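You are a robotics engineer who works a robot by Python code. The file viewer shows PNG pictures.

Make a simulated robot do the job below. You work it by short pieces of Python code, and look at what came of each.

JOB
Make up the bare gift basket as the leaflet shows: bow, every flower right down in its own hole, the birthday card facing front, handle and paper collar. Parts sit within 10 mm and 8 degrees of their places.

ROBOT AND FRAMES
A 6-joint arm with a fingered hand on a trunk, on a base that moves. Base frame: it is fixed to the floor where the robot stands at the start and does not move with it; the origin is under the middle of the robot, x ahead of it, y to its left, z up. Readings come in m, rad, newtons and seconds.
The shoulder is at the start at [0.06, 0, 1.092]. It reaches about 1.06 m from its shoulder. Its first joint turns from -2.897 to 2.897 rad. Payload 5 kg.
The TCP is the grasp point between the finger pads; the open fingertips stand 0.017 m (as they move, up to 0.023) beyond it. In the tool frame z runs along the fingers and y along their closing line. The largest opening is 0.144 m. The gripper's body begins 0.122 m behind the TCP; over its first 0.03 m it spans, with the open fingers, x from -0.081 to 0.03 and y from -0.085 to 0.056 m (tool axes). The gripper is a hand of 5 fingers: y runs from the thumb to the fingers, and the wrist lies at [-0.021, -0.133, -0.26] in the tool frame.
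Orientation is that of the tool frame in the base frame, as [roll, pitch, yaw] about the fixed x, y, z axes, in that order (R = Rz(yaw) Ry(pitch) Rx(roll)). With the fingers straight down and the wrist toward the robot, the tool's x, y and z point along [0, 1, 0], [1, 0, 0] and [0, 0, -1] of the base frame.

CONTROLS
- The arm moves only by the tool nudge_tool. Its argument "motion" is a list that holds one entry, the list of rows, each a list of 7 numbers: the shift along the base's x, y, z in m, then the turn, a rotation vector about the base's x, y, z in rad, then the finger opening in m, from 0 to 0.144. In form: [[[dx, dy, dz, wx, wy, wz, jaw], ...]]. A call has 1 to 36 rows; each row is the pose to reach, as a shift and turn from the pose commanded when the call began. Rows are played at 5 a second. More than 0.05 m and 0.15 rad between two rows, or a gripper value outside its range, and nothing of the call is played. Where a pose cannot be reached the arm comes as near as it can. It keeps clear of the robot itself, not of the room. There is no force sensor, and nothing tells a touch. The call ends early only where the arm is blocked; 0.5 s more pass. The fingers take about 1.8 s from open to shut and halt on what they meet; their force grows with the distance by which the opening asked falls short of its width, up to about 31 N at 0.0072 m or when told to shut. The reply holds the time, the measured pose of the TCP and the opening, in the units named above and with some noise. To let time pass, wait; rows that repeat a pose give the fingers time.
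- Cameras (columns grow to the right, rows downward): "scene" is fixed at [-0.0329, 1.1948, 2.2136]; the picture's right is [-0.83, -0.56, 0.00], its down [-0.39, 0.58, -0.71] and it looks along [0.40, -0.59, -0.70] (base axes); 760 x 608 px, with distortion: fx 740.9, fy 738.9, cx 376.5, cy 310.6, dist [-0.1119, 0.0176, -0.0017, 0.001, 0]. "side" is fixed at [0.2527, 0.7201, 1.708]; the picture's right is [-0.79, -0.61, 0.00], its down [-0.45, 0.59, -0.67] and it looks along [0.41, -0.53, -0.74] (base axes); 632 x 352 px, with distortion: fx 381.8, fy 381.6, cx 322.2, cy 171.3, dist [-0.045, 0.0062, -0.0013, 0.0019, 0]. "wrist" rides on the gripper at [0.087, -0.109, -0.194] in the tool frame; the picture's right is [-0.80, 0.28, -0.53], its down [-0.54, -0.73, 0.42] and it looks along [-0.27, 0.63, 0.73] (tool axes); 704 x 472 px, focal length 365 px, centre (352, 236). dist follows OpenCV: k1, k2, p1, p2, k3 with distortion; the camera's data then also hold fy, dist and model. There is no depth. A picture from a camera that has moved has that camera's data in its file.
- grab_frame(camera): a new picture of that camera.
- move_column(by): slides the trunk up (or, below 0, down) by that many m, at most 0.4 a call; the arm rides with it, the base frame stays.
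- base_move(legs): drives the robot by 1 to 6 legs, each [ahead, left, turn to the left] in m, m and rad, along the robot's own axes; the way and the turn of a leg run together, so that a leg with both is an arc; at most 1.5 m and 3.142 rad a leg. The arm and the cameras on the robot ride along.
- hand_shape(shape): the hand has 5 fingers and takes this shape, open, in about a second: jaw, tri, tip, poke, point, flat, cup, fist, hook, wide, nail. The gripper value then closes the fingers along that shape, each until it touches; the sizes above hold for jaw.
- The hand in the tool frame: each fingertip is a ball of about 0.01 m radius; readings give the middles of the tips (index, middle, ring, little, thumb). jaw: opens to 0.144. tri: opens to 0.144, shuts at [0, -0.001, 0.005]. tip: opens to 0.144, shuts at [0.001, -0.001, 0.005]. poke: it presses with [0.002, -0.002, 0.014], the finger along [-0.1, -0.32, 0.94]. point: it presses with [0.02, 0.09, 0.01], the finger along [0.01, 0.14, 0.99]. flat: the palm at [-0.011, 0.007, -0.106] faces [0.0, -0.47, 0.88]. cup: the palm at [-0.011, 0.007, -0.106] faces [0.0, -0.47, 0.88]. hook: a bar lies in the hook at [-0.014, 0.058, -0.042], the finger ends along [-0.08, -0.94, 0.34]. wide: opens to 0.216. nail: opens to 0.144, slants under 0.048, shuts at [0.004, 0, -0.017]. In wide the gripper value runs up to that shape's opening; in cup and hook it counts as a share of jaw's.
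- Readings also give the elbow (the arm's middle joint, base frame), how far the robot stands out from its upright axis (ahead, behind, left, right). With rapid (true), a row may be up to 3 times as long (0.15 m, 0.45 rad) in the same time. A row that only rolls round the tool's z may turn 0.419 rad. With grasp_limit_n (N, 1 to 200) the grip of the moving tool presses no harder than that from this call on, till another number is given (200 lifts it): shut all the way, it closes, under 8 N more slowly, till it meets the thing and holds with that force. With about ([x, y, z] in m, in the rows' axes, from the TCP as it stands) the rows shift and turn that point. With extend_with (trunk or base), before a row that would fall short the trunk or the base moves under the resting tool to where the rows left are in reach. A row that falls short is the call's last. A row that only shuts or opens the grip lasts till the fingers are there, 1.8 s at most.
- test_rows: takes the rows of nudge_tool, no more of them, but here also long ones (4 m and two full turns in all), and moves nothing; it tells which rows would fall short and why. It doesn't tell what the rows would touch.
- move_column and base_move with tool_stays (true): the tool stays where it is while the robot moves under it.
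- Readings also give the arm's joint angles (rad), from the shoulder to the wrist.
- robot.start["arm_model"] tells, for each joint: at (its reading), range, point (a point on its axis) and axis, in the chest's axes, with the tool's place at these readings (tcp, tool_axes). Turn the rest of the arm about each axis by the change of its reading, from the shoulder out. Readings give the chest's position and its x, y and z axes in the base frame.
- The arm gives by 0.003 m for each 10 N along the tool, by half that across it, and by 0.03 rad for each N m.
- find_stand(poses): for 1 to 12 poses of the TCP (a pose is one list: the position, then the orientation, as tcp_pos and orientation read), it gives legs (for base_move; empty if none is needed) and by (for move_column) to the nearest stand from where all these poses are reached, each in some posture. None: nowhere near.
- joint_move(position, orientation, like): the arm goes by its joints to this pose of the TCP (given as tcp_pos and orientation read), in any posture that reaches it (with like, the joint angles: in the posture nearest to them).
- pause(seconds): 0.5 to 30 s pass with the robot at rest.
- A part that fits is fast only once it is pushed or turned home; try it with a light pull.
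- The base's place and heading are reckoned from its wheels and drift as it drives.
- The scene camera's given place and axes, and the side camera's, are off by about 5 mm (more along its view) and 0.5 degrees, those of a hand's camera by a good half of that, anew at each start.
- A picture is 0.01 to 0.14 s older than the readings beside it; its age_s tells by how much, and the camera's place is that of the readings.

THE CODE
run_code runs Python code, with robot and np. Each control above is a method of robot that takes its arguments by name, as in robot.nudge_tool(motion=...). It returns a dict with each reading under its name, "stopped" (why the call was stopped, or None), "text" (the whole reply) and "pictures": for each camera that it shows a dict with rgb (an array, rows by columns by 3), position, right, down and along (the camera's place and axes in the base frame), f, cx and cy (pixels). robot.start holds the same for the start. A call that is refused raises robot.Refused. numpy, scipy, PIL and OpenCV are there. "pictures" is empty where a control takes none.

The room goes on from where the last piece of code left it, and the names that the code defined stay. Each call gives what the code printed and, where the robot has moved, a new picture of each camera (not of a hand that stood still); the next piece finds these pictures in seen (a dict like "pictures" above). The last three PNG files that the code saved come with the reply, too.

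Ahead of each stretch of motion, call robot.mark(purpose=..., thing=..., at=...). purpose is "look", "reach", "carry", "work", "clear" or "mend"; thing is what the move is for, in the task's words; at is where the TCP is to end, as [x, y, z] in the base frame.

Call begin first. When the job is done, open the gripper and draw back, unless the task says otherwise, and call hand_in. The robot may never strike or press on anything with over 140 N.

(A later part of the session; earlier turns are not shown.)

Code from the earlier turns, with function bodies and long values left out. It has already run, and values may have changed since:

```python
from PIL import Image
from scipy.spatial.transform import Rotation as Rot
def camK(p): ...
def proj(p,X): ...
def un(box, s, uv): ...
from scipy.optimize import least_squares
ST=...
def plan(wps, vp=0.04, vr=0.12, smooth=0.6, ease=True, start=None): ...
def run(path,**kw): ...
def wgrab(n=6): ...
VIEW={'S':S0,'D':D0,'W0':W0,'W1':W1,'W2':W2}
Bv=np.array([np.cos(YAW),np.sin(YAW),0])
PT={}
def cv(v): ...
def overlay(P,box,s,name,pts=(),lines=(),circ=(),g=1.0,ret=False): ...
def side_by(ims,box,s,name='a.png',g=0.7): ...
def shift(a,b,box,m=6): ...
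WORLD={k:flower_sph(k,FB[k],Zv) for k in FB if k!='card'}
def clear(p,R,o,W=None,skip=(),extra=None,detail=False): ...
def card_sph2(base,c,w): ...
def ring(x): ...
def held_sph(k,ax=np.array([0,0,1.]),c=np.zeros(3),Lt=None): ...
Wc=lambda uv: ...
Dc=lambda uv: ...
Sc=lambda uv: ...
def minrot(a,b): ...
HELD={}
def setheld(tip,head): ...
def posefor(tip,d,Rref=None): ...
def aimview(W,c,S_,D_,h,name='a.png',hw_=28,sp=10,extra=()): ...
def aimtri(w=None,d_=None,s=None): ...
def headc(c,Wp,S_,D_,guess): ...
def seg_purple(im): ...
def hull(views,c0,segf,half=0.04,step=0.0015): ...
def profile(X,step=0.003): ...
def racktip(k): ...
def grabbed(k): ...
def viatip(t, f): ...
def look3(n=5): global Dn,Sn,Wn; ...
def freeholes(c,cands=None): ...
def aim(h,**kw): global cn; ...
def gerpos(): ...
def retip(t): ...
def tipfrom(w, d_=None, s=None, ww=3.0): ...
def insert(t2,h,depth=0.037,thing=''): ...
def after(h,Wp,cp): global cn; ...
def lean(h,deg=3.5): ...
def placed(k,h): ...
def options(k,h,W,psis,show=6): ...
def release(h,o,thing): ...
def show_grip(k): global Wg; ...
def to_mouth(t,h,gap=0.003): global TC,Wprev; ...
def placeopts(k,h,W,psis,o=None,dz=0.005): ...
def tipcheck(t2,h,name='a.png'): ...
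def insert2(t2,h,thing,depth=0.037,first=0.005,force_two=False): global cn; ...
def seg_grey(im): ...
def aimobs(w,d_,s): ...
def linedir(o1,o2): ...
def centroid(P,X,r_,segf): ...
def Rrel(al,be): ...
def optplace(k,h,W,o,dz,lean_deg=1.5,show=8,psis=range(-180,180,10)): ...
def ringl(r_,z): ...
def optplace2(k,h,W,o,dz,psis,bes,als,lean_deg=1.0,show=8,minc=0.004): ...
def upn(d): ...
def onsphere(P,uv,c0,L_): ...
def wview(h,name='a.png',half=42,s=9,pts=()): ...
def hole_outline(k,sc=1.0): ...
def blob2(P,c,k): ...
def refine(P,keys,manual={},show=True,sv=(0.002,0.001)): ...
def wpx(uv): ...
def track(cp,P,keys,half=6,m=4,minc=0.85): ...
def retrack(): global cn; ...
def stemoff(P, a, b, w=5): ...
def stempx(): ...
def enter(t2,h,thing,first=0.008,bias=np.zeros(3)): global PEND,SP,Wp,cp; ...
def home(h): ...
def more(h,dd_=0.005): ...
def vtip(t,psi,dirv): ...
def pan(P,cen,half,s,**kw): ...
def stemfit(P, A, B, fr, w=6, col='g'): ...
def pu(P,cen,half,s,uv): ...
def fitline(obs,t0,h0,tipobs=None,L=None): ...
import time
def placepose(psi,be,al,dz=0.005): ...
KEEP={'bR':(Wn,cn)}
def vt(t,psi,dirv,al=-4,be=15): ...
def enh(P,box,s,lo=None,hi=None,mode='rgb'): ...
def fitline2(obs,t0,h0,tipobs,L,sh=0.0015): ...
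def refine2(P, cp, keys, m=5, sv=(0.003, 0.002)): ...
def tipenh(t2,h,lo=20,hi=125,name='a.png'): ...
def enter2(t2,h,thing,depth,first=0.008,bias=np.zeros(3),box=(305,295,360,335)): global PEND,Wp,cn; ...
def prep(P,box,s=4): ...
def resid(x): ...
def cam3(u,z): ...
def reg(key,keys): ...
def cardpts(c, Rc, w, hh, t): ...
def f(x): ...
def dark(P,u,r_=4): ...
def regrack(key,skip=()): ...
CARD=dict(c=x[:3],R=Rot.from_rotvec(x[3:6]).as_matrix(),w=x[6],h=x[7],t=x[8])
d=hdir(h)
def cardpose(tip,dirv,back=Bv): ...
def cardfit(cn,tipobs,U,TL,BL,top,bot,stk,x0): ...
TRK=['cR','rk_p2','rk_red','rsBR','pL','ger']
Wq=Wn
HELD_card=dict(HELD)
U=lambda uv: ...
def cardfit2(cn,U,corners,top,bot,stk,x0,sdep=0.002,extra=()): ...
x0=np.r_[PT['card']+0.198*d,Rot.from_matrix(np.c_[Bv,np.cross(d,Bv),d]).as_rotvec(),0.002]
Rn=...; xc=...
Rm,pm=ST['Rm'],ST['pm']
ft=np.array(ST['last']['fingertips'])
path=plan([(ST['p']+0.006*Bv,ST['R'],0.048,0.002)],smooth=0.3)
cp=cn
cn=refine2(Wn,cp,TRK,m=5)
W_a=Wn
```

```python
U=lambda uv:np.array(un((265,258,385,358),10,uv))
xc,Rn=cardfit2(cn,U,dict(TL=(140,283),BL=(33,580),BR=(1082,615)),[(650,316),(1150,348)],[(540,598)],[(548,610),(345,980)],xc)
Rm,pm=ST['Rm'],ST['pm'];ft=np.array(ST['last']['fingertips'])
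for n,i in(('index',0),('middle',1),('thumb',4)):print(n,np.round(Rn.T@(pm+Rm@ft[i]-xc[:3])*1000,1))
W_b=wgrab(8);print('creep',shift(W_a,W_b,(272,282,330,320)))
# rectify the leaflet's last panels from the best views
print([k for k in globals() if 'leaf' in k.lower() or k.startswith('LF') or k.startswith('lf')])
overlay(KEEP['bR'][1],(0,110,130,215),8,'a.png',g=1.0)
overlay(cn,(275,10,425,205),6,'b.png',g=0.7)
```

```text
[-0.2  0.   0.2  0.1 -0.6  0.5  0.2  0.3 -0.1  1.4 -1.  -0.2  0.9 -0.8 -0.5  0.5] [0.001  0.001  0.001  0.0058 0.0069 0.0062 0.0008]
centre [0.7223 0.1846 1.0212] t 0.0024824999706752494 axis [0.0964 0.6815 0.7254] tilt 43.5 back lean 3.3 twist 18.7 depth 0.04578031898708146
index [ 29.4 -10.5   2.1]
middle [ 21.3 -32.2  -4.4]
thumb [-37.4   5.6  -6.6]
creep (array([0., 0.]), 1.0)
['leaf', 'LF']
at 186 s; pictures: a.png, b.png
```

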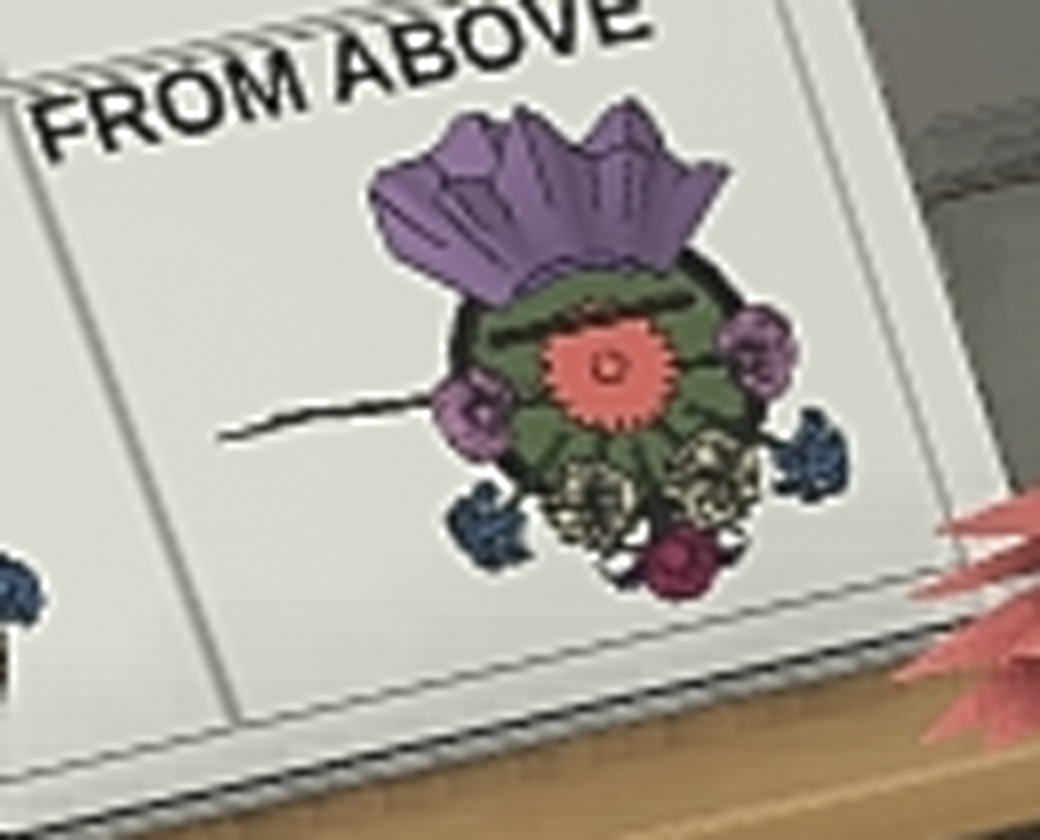

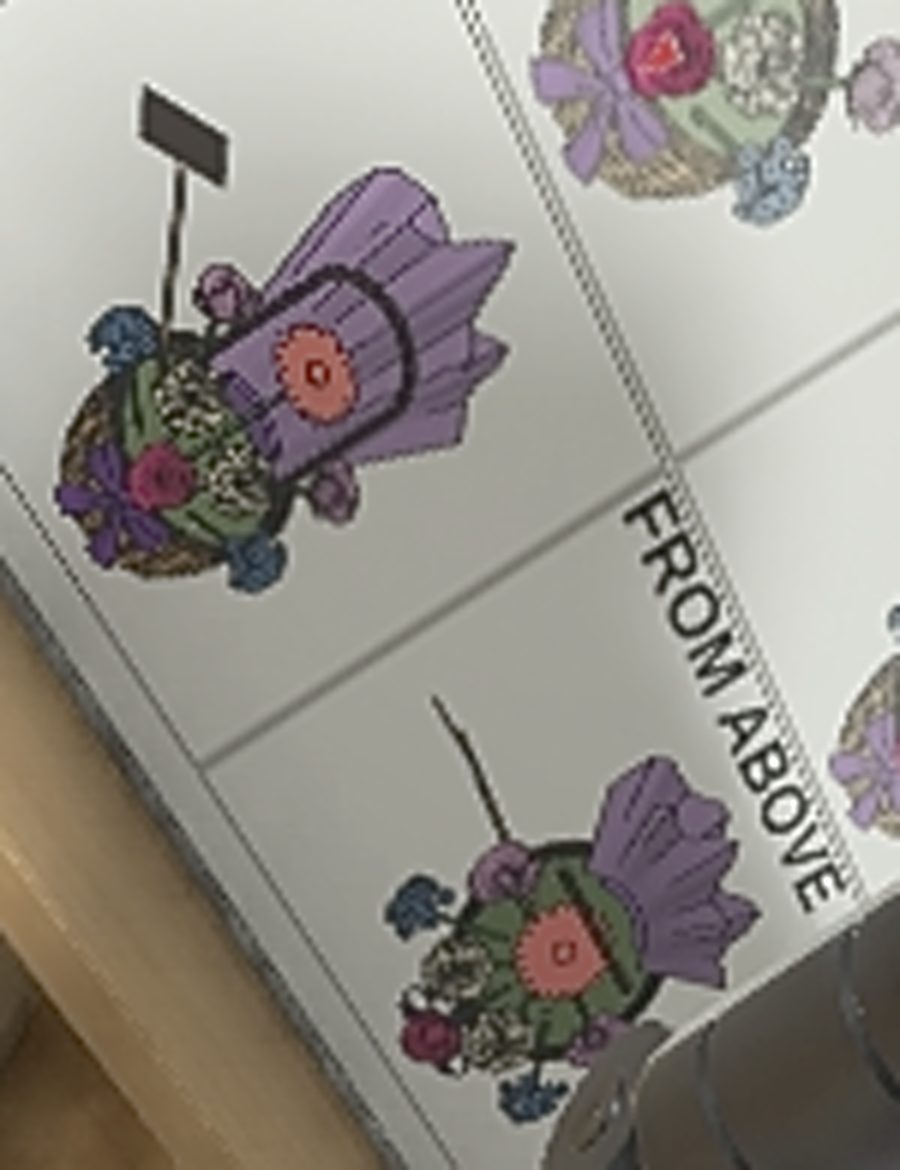

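```python
REST=dict(c=xc[:3].copy(),a=Rn[:,2].copy(),stk=[U((548,610)),U((345,980))],cn=cn)
HELD.update(HELD_card)
# hand pose as seen by the registered camera, to take out the arm's small offset
def toolfromcam(c):
    Rw=np.c_[c['right'],c['down'],c['along']];c_=cv(Wn);R0_=np.c_[c_['right'],c_['down'],c_['along']];dR=Rw@R0_.T
    return c['position']+dR@(ST['pm']-c_['position']),dR@ST['Rm']
pt,Rt_=toolfromcam(cn);print('hand seen vs commanded mm',(pt-ST['p'])*1000)
a=REST['a'];bk=Rot.from_rotvec(np.radians(0.0)*a).as_matrix()@Bv
pr,Rr_=cardpose(REST['c']-np.linalg.norm(HELD['head']-HELD['tip'])*a,a,bk)
print('shift mm',(pr-ST['p'])*1000,'turn',np.degrees(Rot.from_matrix(Rr_@ST['R'].T).as_rotvec()),clear(pr,Rr_,0.04))
for n,x_ in(('index',[0.012,0.03,0.005]),('middle',[-0.012,0.03,0.005]),('thumb',[0,-0.031,0.004])):print(n,np.round(Rn.T@(pr+Rr_@np.array(x_)-xc[:3])*1000,1))
robot.mark(purpose='mend',thing='birthday card',at=list(map(float,pr)))
path=plan([(pr,Rr_,0.04,0.004)],smooth=0.35);path.append((pr,Rr_,0.0))
r=run(path,grasp_limit_n=7);print(r['fingertips']);cp=cn;look3(8);cn=refine2(Wn,cp,TRK,m=5)
overlay(cn,(265,268,385,368),10,'b.png',g=0.7,lines=[np.array([REST['c'],REST['c']-0.2*a])])
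```

```text
hand seen vs commanded mm [ 0.4324 -0.4133  0.0032]
shift mm [ 2.4057  9.4384 -1.9436] turn [-3.2752  1.2152 -0.8716] (0.071, 'thumb', 'in_pL')
index [29.9 -0.5  6.4]
middle [ 21.  -22.2   1.4]
thumb [-30.6  12.5   0.1]
t 188.6 stop None tcp [0.7199 0.1865 1.0279] err mm [-0.4 -1.9  1. ] rot deg [0.25 0.06 0.22] open 0.0001 q [-0.55  0.48  0.    1.2  -1.29  1.45  0.26]
[[0.0133, 0.0054, 0.0061], [-0.0123, 0.007, 0.006], [-0.0354, -0.0104, -0.0813], [-0.0502, -0.0103, -0.0904], [0.0005, -0.0123, 0.0038]]
refine [-3.7  0.4  1.5 -0.  -0.7  0.3] {'rk_p2': 0.0, 'rk_red': 0.0, 'pL': 0.1, 'ger': 0.2}
at 189 s; pictures: scene, wrist, side, b.png
```

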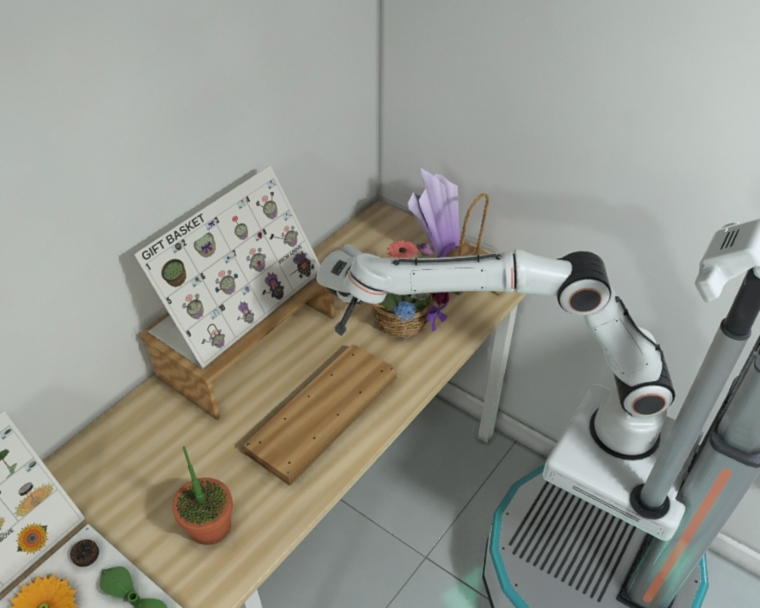

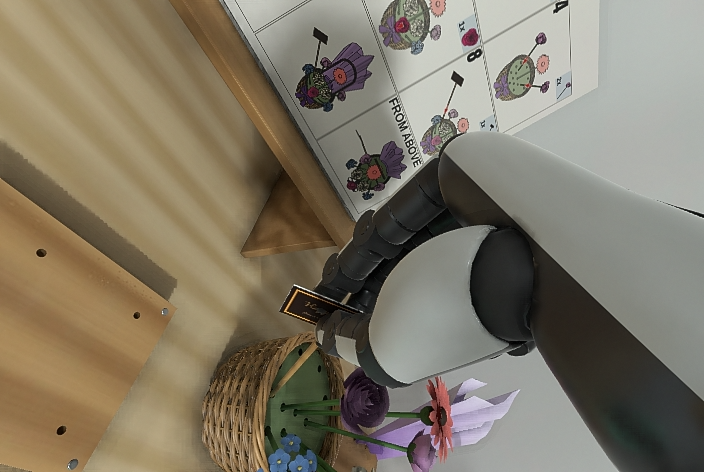

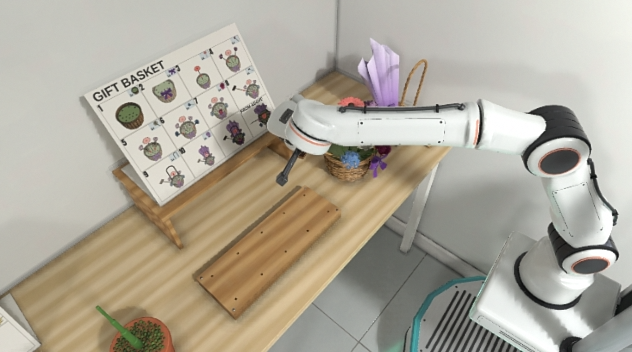

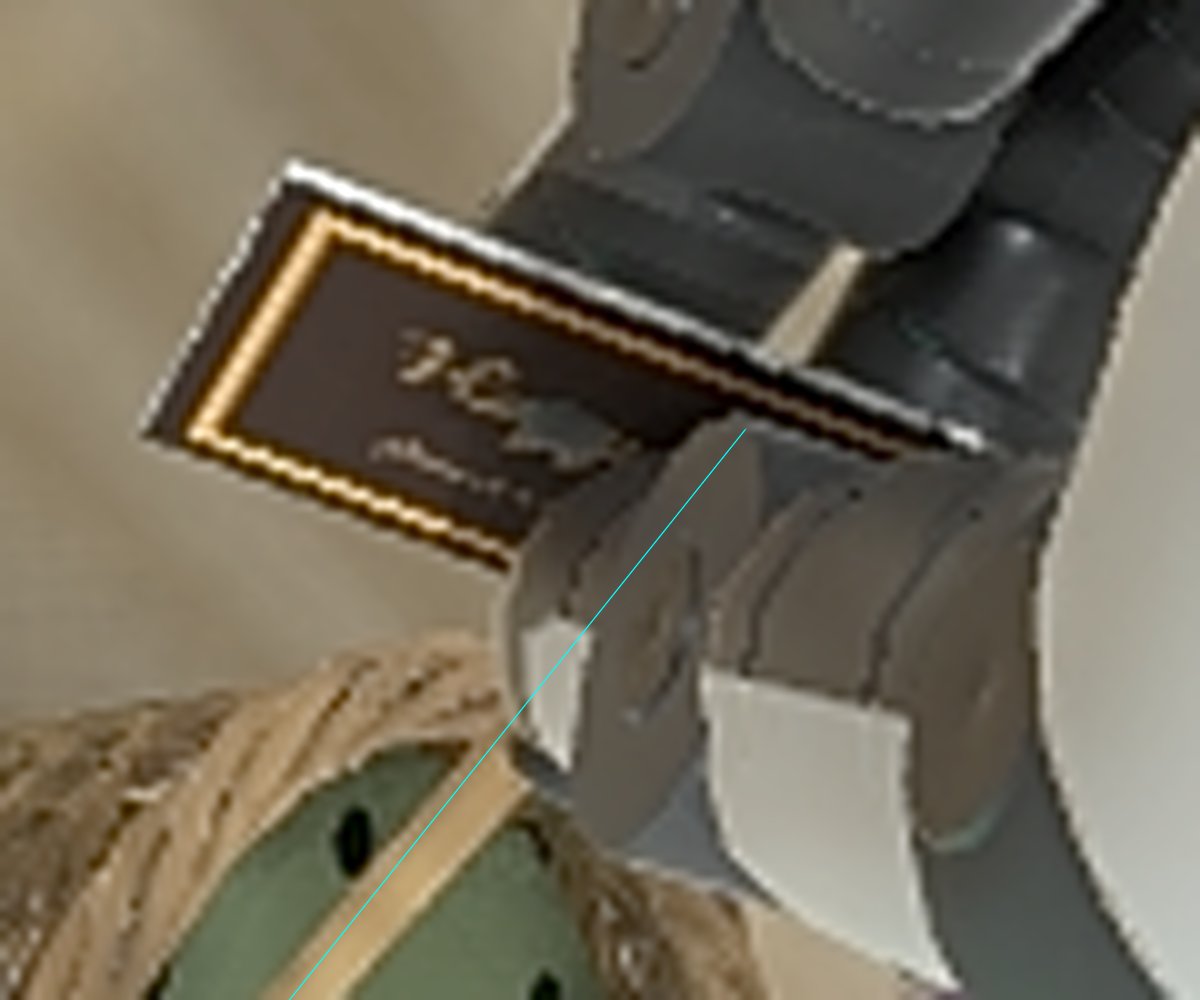

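```python
U=lambda uv:np.array(un((265,268,385,368),10,uv))
xg,Rg_=cardfit2(cn,U,dict(TL=(293,180),BL=(150,437)),[(620,310),(940,440)],[(500,572)],[(495,768),(310,992)],xc)
dv=REST['c']-xg[:3];print('to rest mm: back',dv@Bv*1000,'outward',dv@np.cross(a,Bv)*1000,'axial',dv@a*1000)
overlay(cn,(245,300,345,420),8,'b.png',g=0.7,lines=[np.array([REST['c'],REST['c']-0.2*a]),np.array([xg[:3],xg[:3]-0.2*Rg_[:,2]])],pts=[PT[k] for k in('card','cL','cR','pL','ger')])
```

```text
[ 0.1 -0.  -0.5 -0.2 -0.2  0.2  0.1  1.5 -0.7  0.1  0.3 -0.3  0.4  0.6] [0.0013 0.0017 0.0015 0.0048 0.0086 0.0095 0.001 ]
centre [0.7193 0.1824 1.0211] t 0.00259299421203905 axis [0.0846 0.6724 0.7353] tilt 42.7 back lean 2.7 twist -0.1 depth 0.04764648592548082
to rest mm: back 2.888360903822053 outward 1.6876135499603937 axial 1.9087523888341378
at 189 s; pictures: b.png
```

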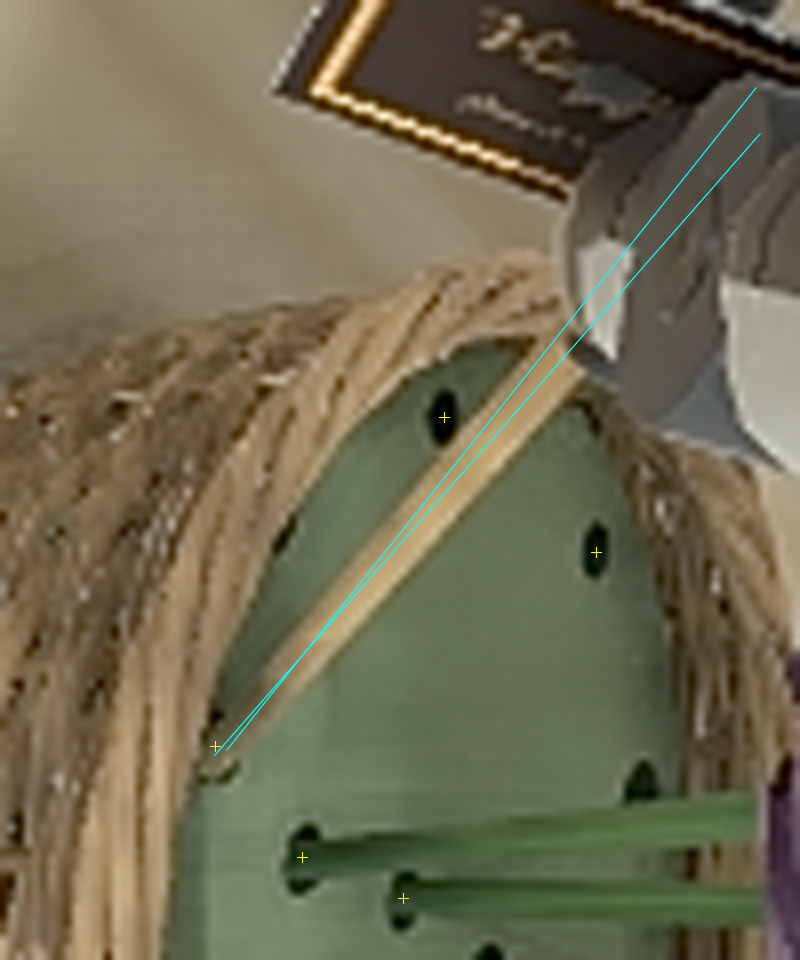

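```python
outw=np.cross(a,Bv);outw/=np.linalg.norm(outw);pe=ST['p']+0.0036*Bv+0.0018*outw
Rr=minrot(Rg_[:,2],a);robot.mark(purpose='mend',thing='birthday card',at=list(map(float,pe)))
W_a=Wn;r=run(plan([(pe,Rr@ST['R'],None,0.002)],smooth=0.3));print(r['fingertips']);cp=cn;look3(8);cn=refine2(Wn,cp,TRK+['cL'],m=5)
print(shift(W_a,Wn,(284,290,312,318)))
K,dd,R,c=camK(cp);K,dd,R2,c2=camK(cn);cnow=c2+R2.T@(R@(xg[:3]-c));dv=REST['c']-cnow;v=REST['c']-c2;v/=np.linalg.norm(v);dv-=v*(dv@a)/(v@a);print('to rest mm: back',dv@Bv*1000,'outward',dv@outw*1000)
overlay(cn,(245,280,365,420),8,'b.png',g=0.7,lines=[np.array([REST['c'],REST['c']-0.2*a])],pts=[PT[k] for k in('card','cL','cR','pL','ger')])
```

```text
t 189.7 stop None tcp [0.7219 0.1877 1.0275] err mm [-2.1 -1.8  1.9] rot deg [-0.11  0.17 -0.02] open 0.0001 q [-0.55  0.51  0.    1.16 -1.31  1.49  0.23]
[[0.0133, 0.0054, 0.0061], [-0.0123, 0.007, 0.006], [-0.0362, -0.0063, -0.0921], [-0.052, -0.008, -0.0998], [0.0005, -0.0123, 0.0038]]
refine [-3.6  0.1  1.7 -0.4 -0.2  0.4] {'cR': 0.1, 'rk_p2': 0.2, 'rk_red': 0.2, 'rsBR': 0.3, 'pL': 0.3, 'ger': 0.2, 'cL': 0.4}
(array([0.25, 0.75]), 0.93)
to rest mm: back 0.14601704226184817 outward -0.13735025483792537
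at 190 s; pictures: scene, wrist, side, b.png
```

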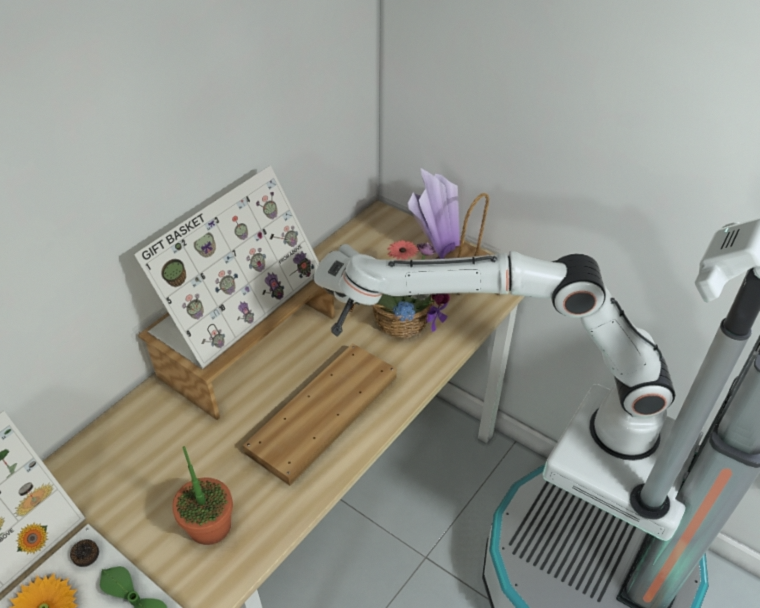

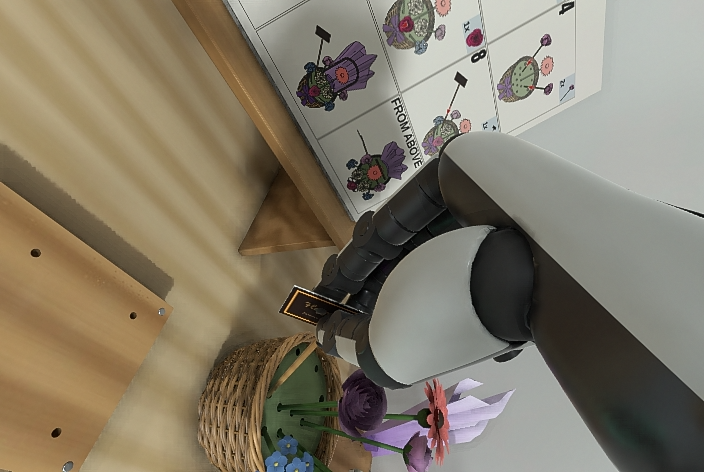

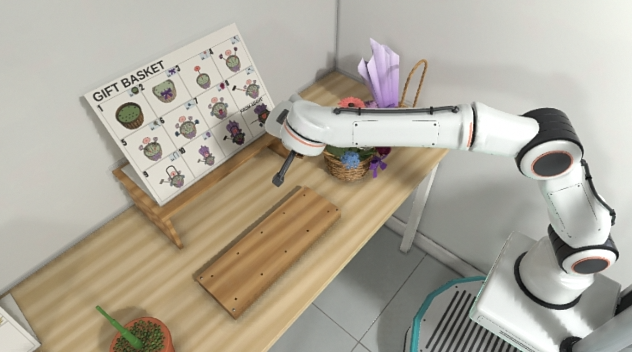

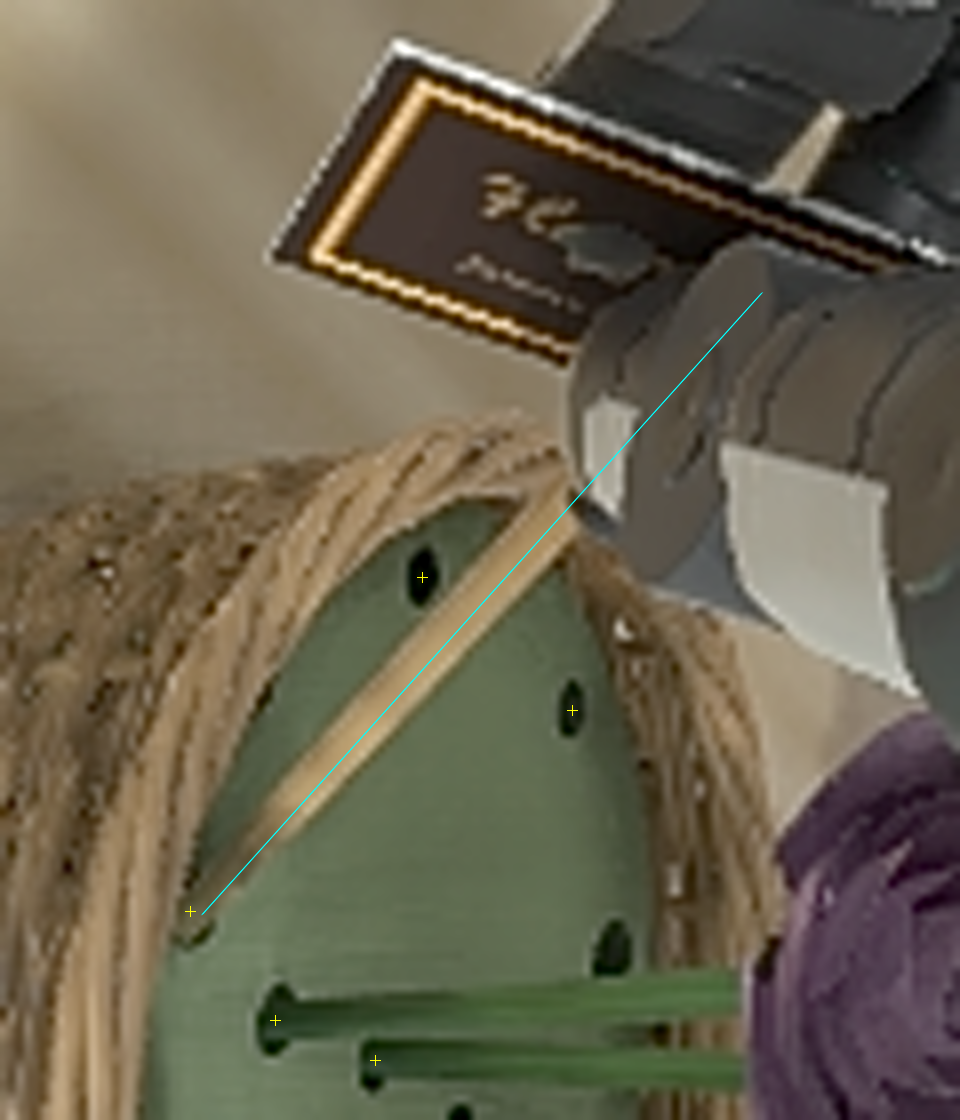

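```python
r=release('card',0.028,'birthday card');HELD.clear();print(r['fingertips']);cp=cn;look3(8);cn=refine2(Wn,cp,TRK+['cL'],m=5)
overlay(cn,(265,268,385,368),10,'b.png',g=0.7,lines=[np.array([REST['c'],REST['c']-0.2*a])])
```

```text
t 191.4 stop None tcp [0.722  0.1881 1.0274] err mm [-2.  -1.4  1.8] rot deg [-0.06  0.12  0.01] open 0.0271 q [-0.55  0.51  0.    1.16 -1.31  1.49  0.24]
[[0.0133, 0.0242, 0.0063], [-0.0125, 0.0242, 0.0058], [-0.0362, -0.009, -0.0804], [-0.0522, -0.0115, -0.088], [0.0001, -0.0265, 0.004]]
refine [-2.9  0.8  1.9 -0.3 -0.4  0.6] {'rk_p2': 0.0, 'rk_red': 0.0, 'pL': 0.0, 'ger': 0.0, 'cL': 0.2}
at 191 s; pictures: scene, wrist, side, b.png
```

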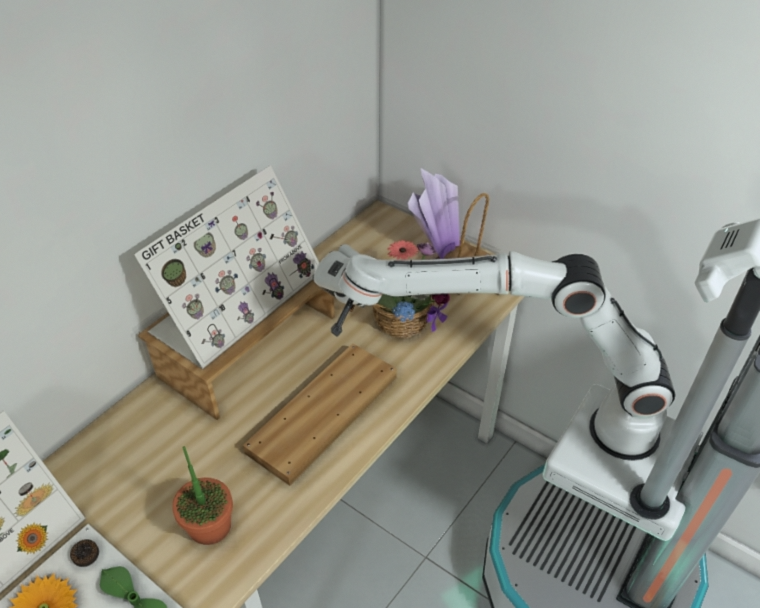

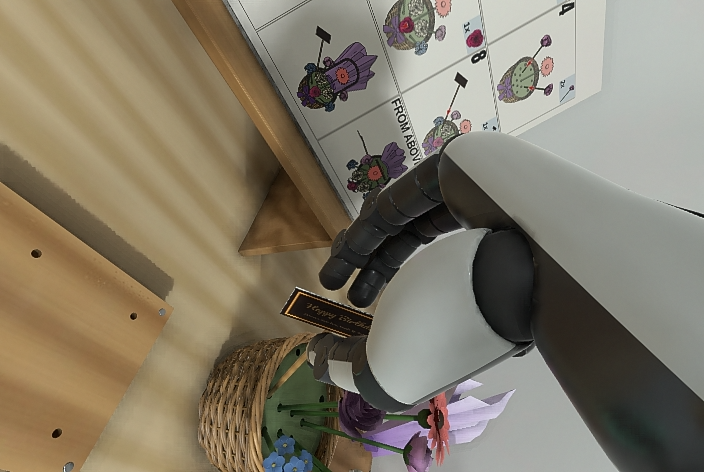

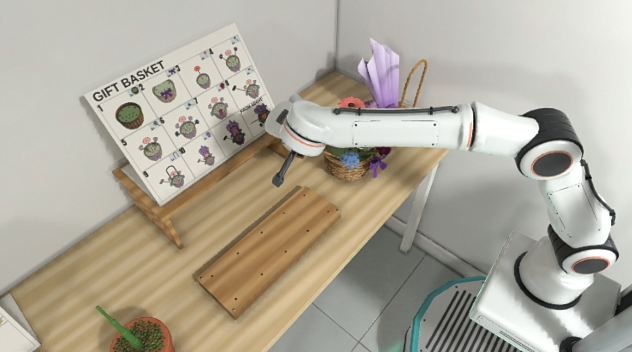

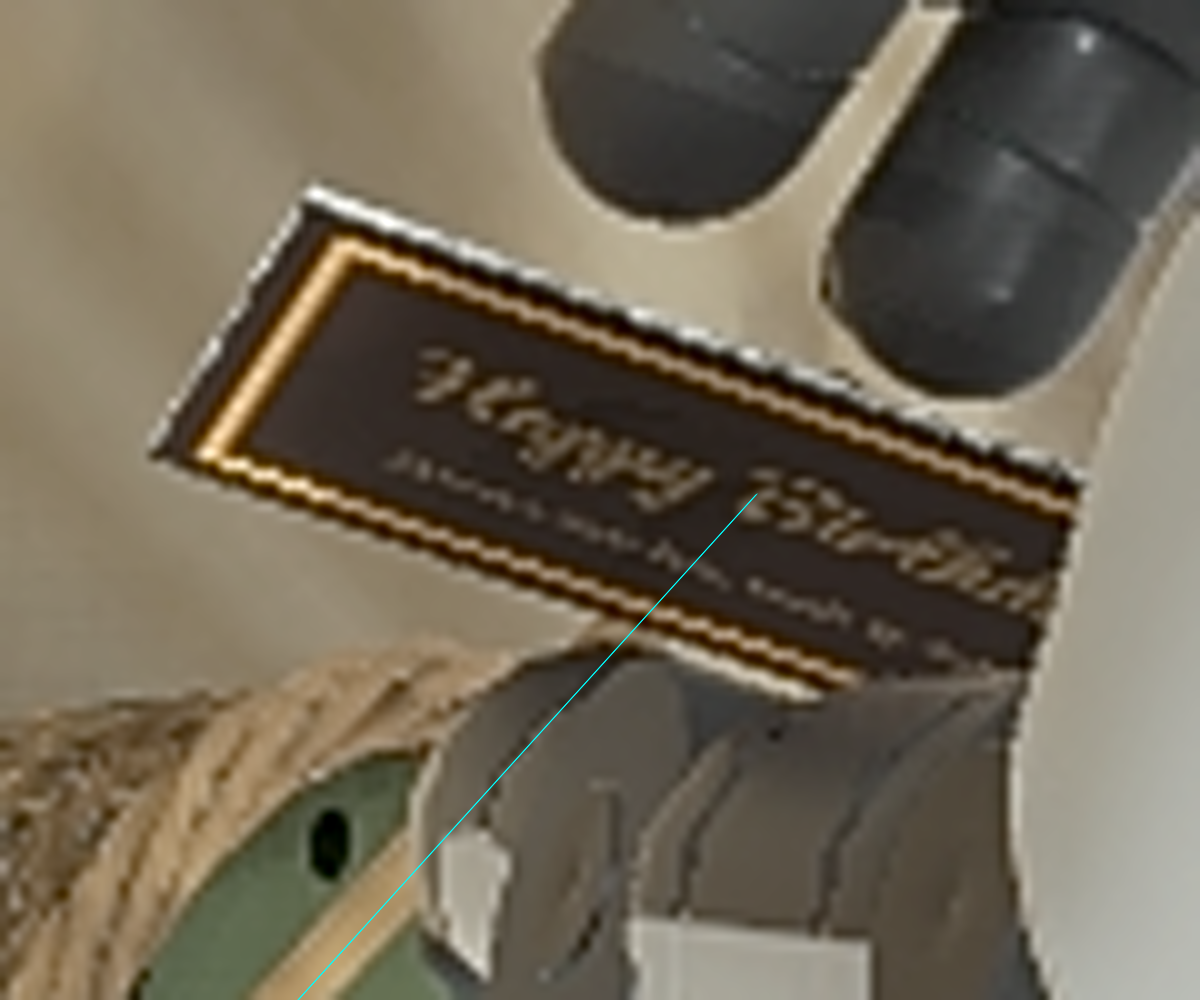

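```python
xf,Rf=cardfit2(cn,U,dict(TL=(310,205),BL=(157,457)),[(700,350),(1070,487)],[(560,600),(800,690)],[(405,872),(290,990)],xg)
WORLD['in_card']=card_sph2(PT['card'],xf[:3],Rf[:,1]);KEEP['carddone']=(Wn,cn)
print(VIEW.keys(),{k:PT[k] for k in['sFL','sFR','sBR','stFL','colL','colR','ctip']})
ims=[]
for k in ['W3','W4','W6']:ims.append(cv(VIEW[k])['rgb'] if not isinstance(VIEW[k],tuple) else VIEW[k][0]['rgb'])
ims.append(KEEP['bR'][0]['rgb']);Image.fromarray(np.vstack([np.hstack(ims[:2]),np.hstack(ims[2:])])).save('a.png')
```

```text
[ 0.5 -0.1 -1.1 -0.1  0.1 -0.3 -0.4  0.7  0.   0.4 -0.4 -0.2  0.2  0.2  0.4] [0.0011 0.0016 0.0013 0.0049 0.0082 0.0076 0.0009]
centre [0.7228 0.183  1.0208] t 0.002351297762267041 axis [0.0982 0.6698 0.736 ] tilt 42.6 back lean 3.5 twist 2.2 depth 0.047144520885451874
dict_keys(['S', 'D', 'W0', 'W1', 'W2', 'W3', 'W4', 'W5', 'W6', 'W8', 'W11', 'W12', 'W15']) {'sFL': array([ 0.6305, -0.1839,  0.8333]), 'sFR': array([ 0.6221, -0.3358,  0.8333]), 'sBR': array([ 0.7239, -0.3411,  0.8333]), 'stFL': array([ 0.6205, -0.1745,  0.838 ]), 'colL': array([ 0.7064, -0.2175,  0.8499]), 'colR': array([ 0.7021, -0.311 ,  0.8475]), 'ctip': array([ 0.8205, -0.2701,  1.0912])}
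at 191 s; pictures: a.png
```

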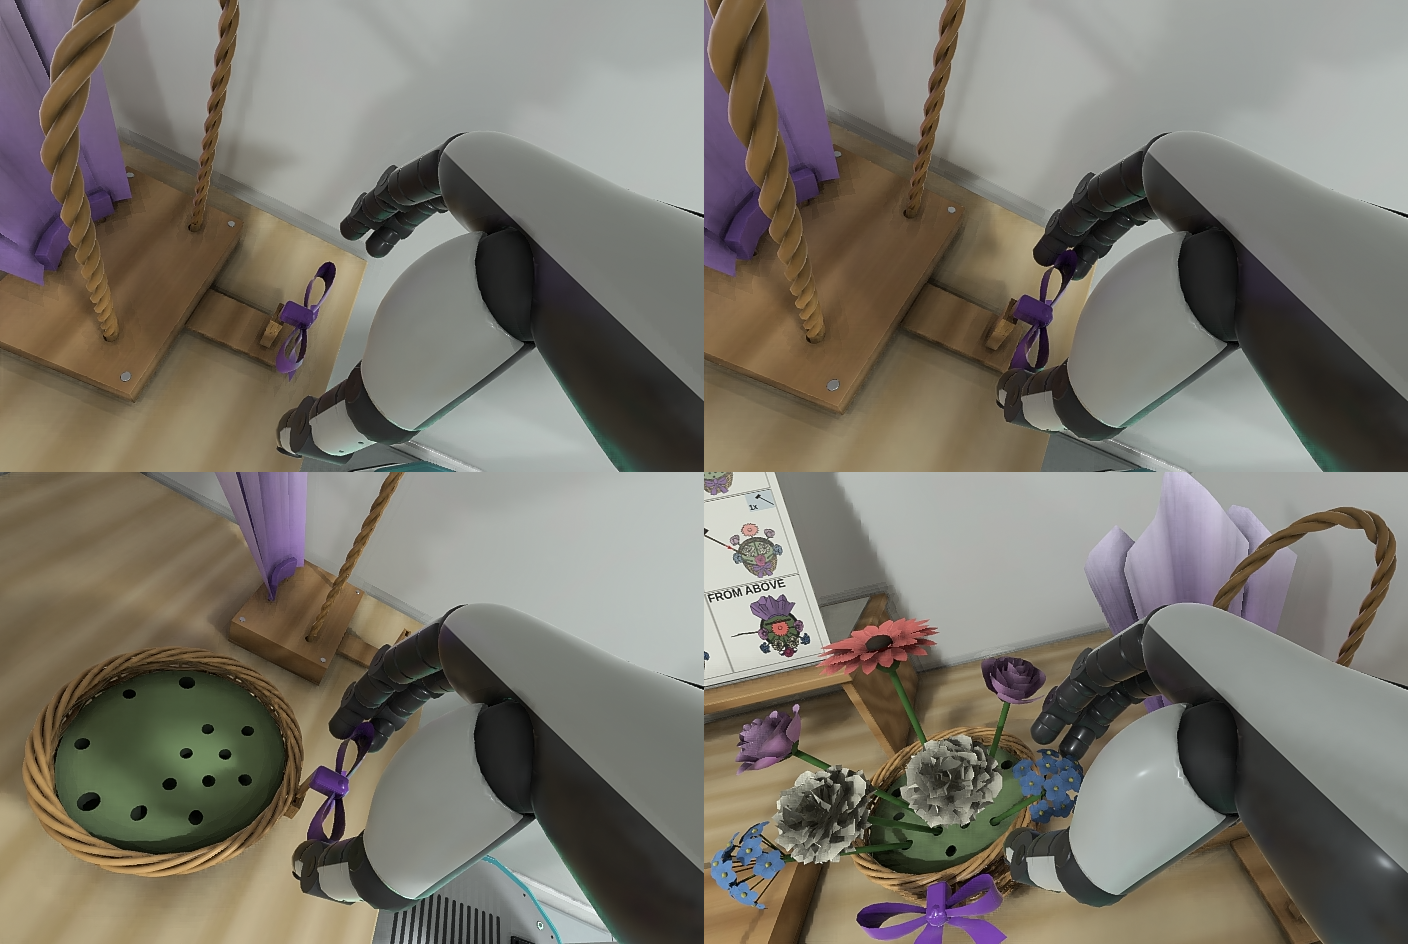

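```python
def hcurve(x,n=40):
    # x: cx,cy, yaw, pitch(lean back), roll, half span, leg top height over ZR, arch rise, squareness
    cx,cy,yaw,pit,rol,hs,hl,rise,ex=x
    t=np.linspace(0,np.pi,n);arch=np.c_[0*t,hs*np.sign(np.cos(t))*np.abs(np.cos(t))**ex,hl+rise*np.abs(np.sin(t))**ex]
    leg=np.linspace(0,hl,12)[:-1];P_=np.vstack([np.c_[0*leg,hs+0*leg,leg],arch,np.c_[0*leg,-hs+0*leg,leg][::-1]])
    R=Rot.from_euler('xyz',[rol,pit,yaw]).as_matrix();return np.array([cx,cy,0.8324])+P_@R.T
hx=np.array([0.6485,-0.2605,-0.056,0,0,0.055,0.2,0.055,1.0])
Vs={'W3':cv('W3'),'W4':cv('W4'),'W6':cv('W6'),'bR':KEEP['bR'][1],'S':cv('S'),'D':cv('D')}
L=[hcurve(hx)]
a=overlay(Vs['W3'],(0,0,280,400),2,'',lines=L,g=0.7,ret=True);b=overlay(Vs['W4'],(0,0,280,400),2,'',lines=L,g=0.7,ret=True);c=overlay(Vs['W6'],(220,0,420,200),4,'',lines=L,g=0.7,ret=True)
Image.fromarray(np.hstack([a,b,c])).save('a.png')
a=overlay(Vs['bR'],(500,20,704,220),4,'',lines=L,g=0.7,ret=True);b=overlay(Vs['S'],(450,185,500,285),8,'',lines=L,g=0.7,ret=True);c=overlay(Vs['D'],(385,50,435,150),8,'',lines=L,g=0.7,ret=True)
Image.fromarray(np.hstack([a,b,c])).save('b.png')
```

```text
at 191 s; pictures: a.png, b.png
```

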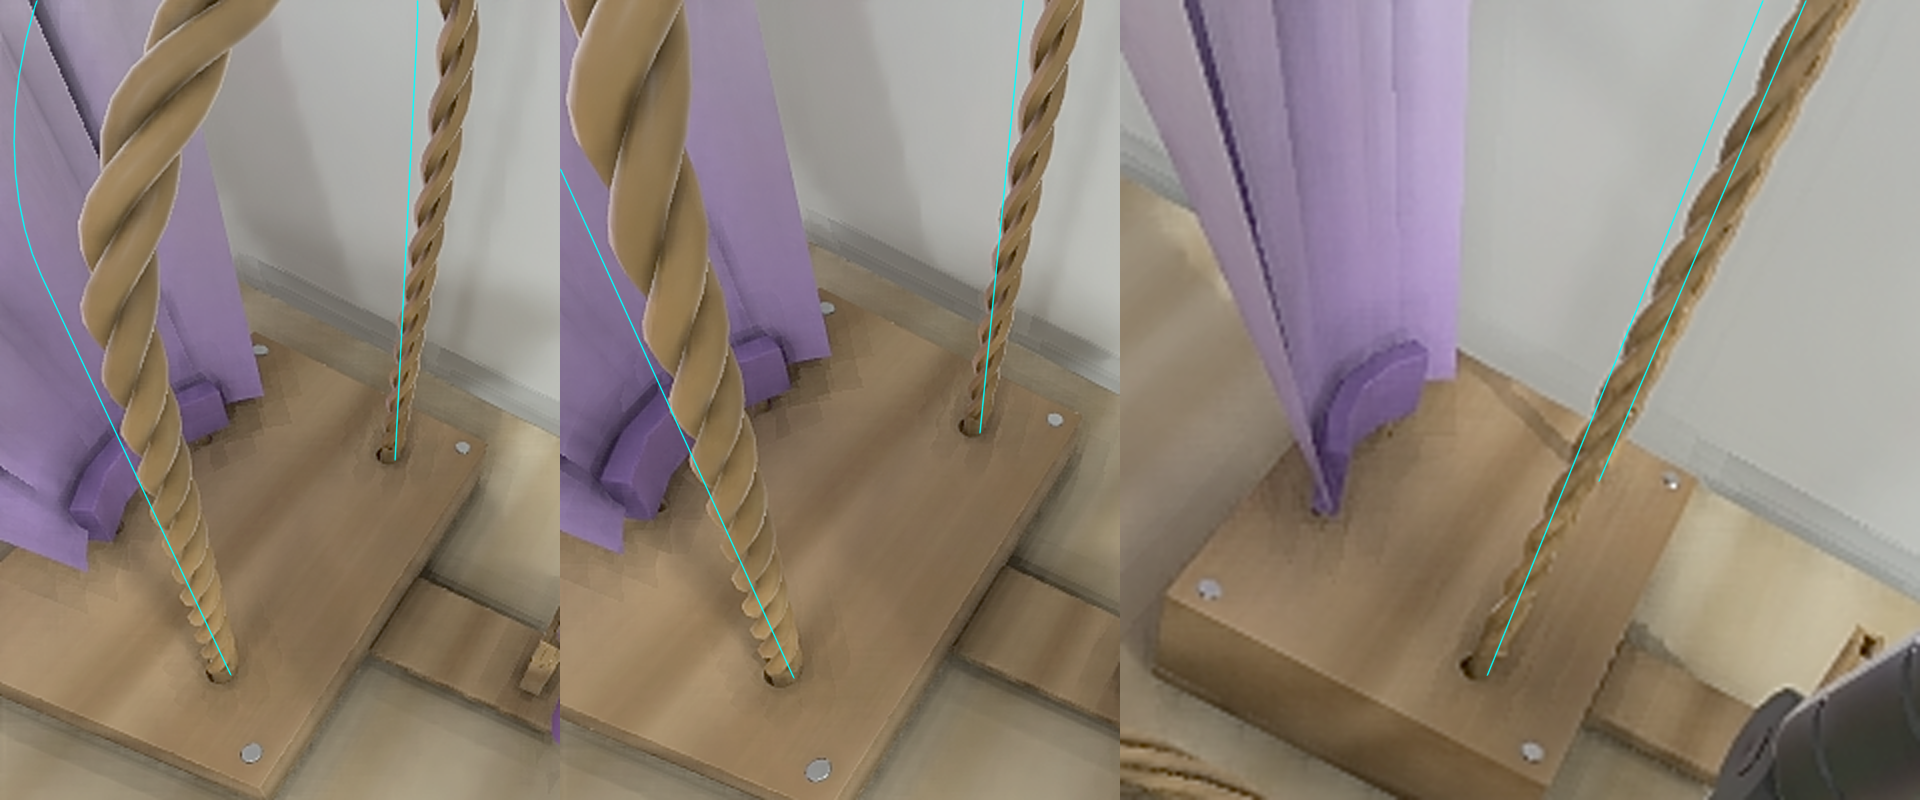

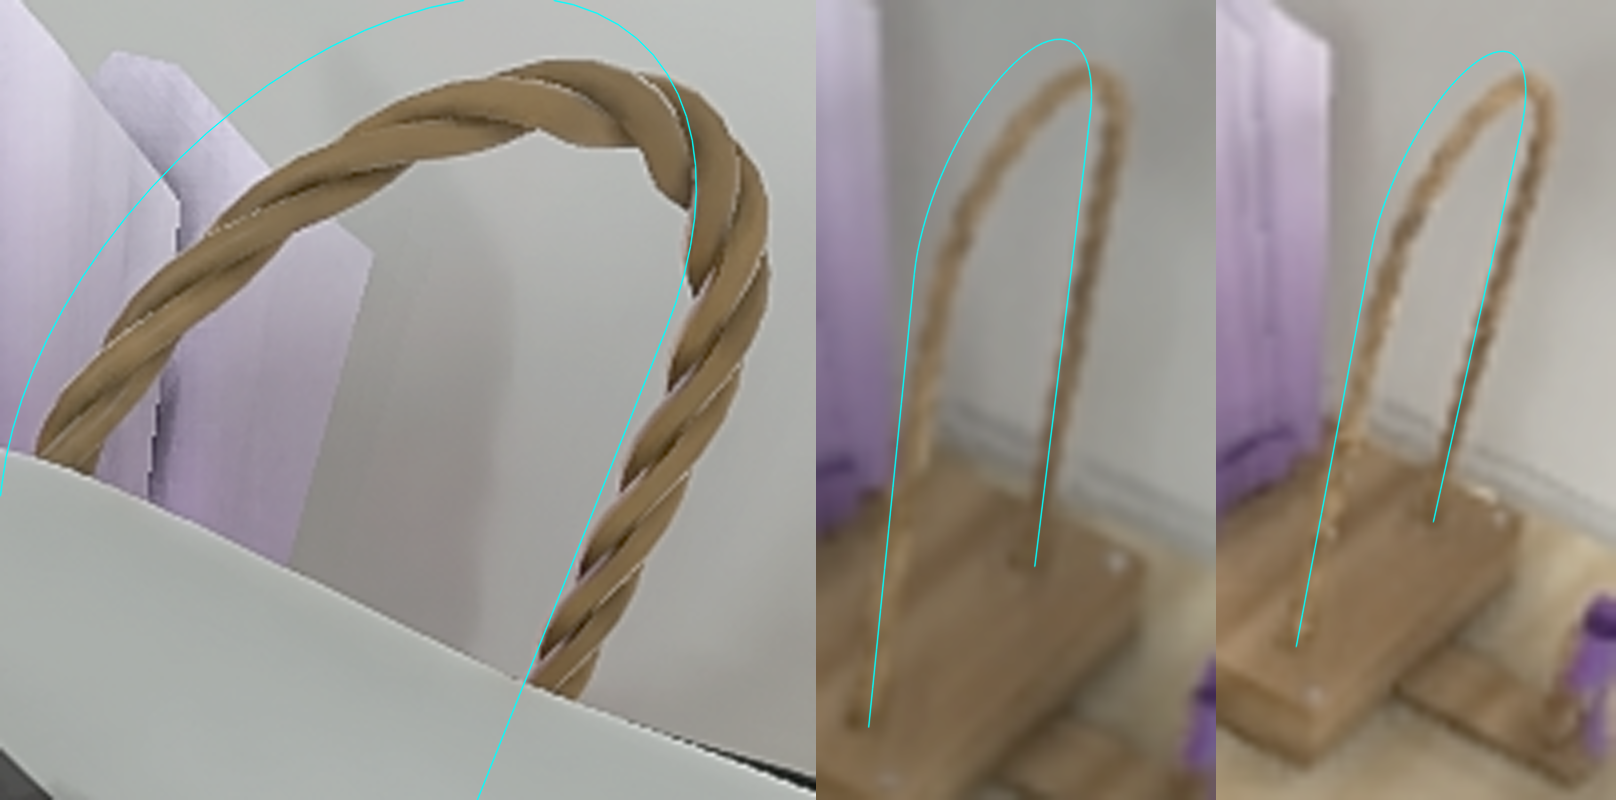

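```python
def pts(box,s,off,l):return np.array([un(box,s,(x-off,y)) for x,y in l])
HO=[('W3',pts((0,0),2,0,[(222,668),(190,555),(152,430),(122,310),(125,215),(155,110),(210,15),(390,450),(410,350),(430,220),(450,100),(458,15)]),1.5),
('W4',pts((0,0),2,560,[(783,672),(745,540),(712,420),(682,300),(650,170),(625,30),(973,425),(998,310),(1025,190),(1055,20)]),1.5),
('W6',pts((220,0),4,1120,[(1483,660),(1545,540),(1620,400),(1700,250),(1790,70)]),1.5),
('bR',pts((500,20),4,0,[(68,450),(140,335),(250,225),(380,140),(520,100),(620,105),(700,150),(730,230),(705,370),(650,490),(565,675)]),1.2),
('S',pts((450,185),8,816,[(868,715),(905,520),(940,300),(975,195),(1030,120),(1090,75),(1117,130),(1085,290),(1050,470),(1032,555)]),0.5),
('D',pts((385,50),8,1216,[(1297,635),(1345,470),(1385,290),(1435,180),(1490,105),(1530,80),(1545,120),(1505,260),(1455,440),(1435,515)]),0.5)]
def pdist(u,C):
    a,b=C[:-1],C[1:];e=b-a;t=np.clip(((u-a)*e).sum(1)/((e*e).sum(1)+1e-9),0,1);dv=u-(a+t[:,None]*e);i=np.argmin((dv*dv).sum(1));return np.linalg.norm(dv[i])*np.sign(np.cross(e[i],dv[i]))
def fh(x):
    C=hcurve(x,60);r=[]
    for k,us,sg in HO:
        Cp=proj(Vs[k],C);r+=[pdist(u,Cp)/sg for u in us]
    return np.array(r)
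hx0=hx.copy();hx0[3]=-0.05;rr=least_squares(fh,hx0,x_scale=[.001,.001,.01,.01,.01,.001,.001,.001,.05],loss='soft_l1');hx=rr.x
print(np.round(rr.fun,1));print(hx,np.degrees(hx[2:5]),np.round(np.sqrt(np.diag(np.linalg.inv(rr.jac.T@rr.jac))),4))
C=hcurve(hx,41);print('feet',C[0],C[-1],'top',C[len(C)//2],'holes',PT['hL'],PT['hR'],np.linalg.norm(PT['hL']-PT['hR']))
L=[hcurve(hx)]
a=overlay(Vs['bR'],(500,20,704,220),4,'',lines=L,g=0.7,ret=True);b=overlay(Vs['W3'],(0,0,280,400),2,'',lines=L,g=0.7,ret=True);c=overlay(Vs['D'],(385,50,435,150),8,'',lines=L,g=0.7,ret=True)
Image.fromarray(np.hstack([a,b,c])).save('b.png')
a=overlay(Vs['W4'],(70,290,150,370),9,'',g=0.6,ret=True);b=overlay(Vs['W4'],(170,165,250,245),9,'',g=0.6,ret=True);Image.fromarray(np.hstack([a,b])).save('a.png')
```

```text
[ 0.1  0.3 -0.3  0.9  1.3  0.6  1.2  0.3 -0.9 -0.3 -0.4 -0.7 -0.3 -0.9 -0.9  0.1  1.2 -0.6  0.8  0.6 -0.   1.8 -1.2 -1.  -0.5  0.  -0.2 -1.  -1.4 -1.4 -1.3
  0.3  0.7 -0.   0.6  0.8  0.  -1.6  0.6  0.9 -0.4 -1.2 -0.1 -1.1 -0.4 -0.3 -0.7 -0.6  0.5  1.1 -1.1 -0.1 -0.7 -1.9  0.3  0.7 -0.5 -1.2]
[ 0.6491 -0.2566 -0.0649 -0.0605  0.0147  0.053   0.195   0.0515  1.0246] [-3.7194 -3.4644  0.8423] [0.0009 0.0015 0.0098 0.0057 0.0078 0.0008 0.0036 0.0035 0.0602]
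feet [ 0.6525 -0.2038  0.8332] [ 0.6457 -0.3095  0.8316] top [ 0.634  -0.2593  1.0784] holes [0.7324 0.0543 0.8759] [ 0.7267 -0.0557  0.876 ] 0.11015937438627559
at 191 s; pictures: b.png, a.png
```

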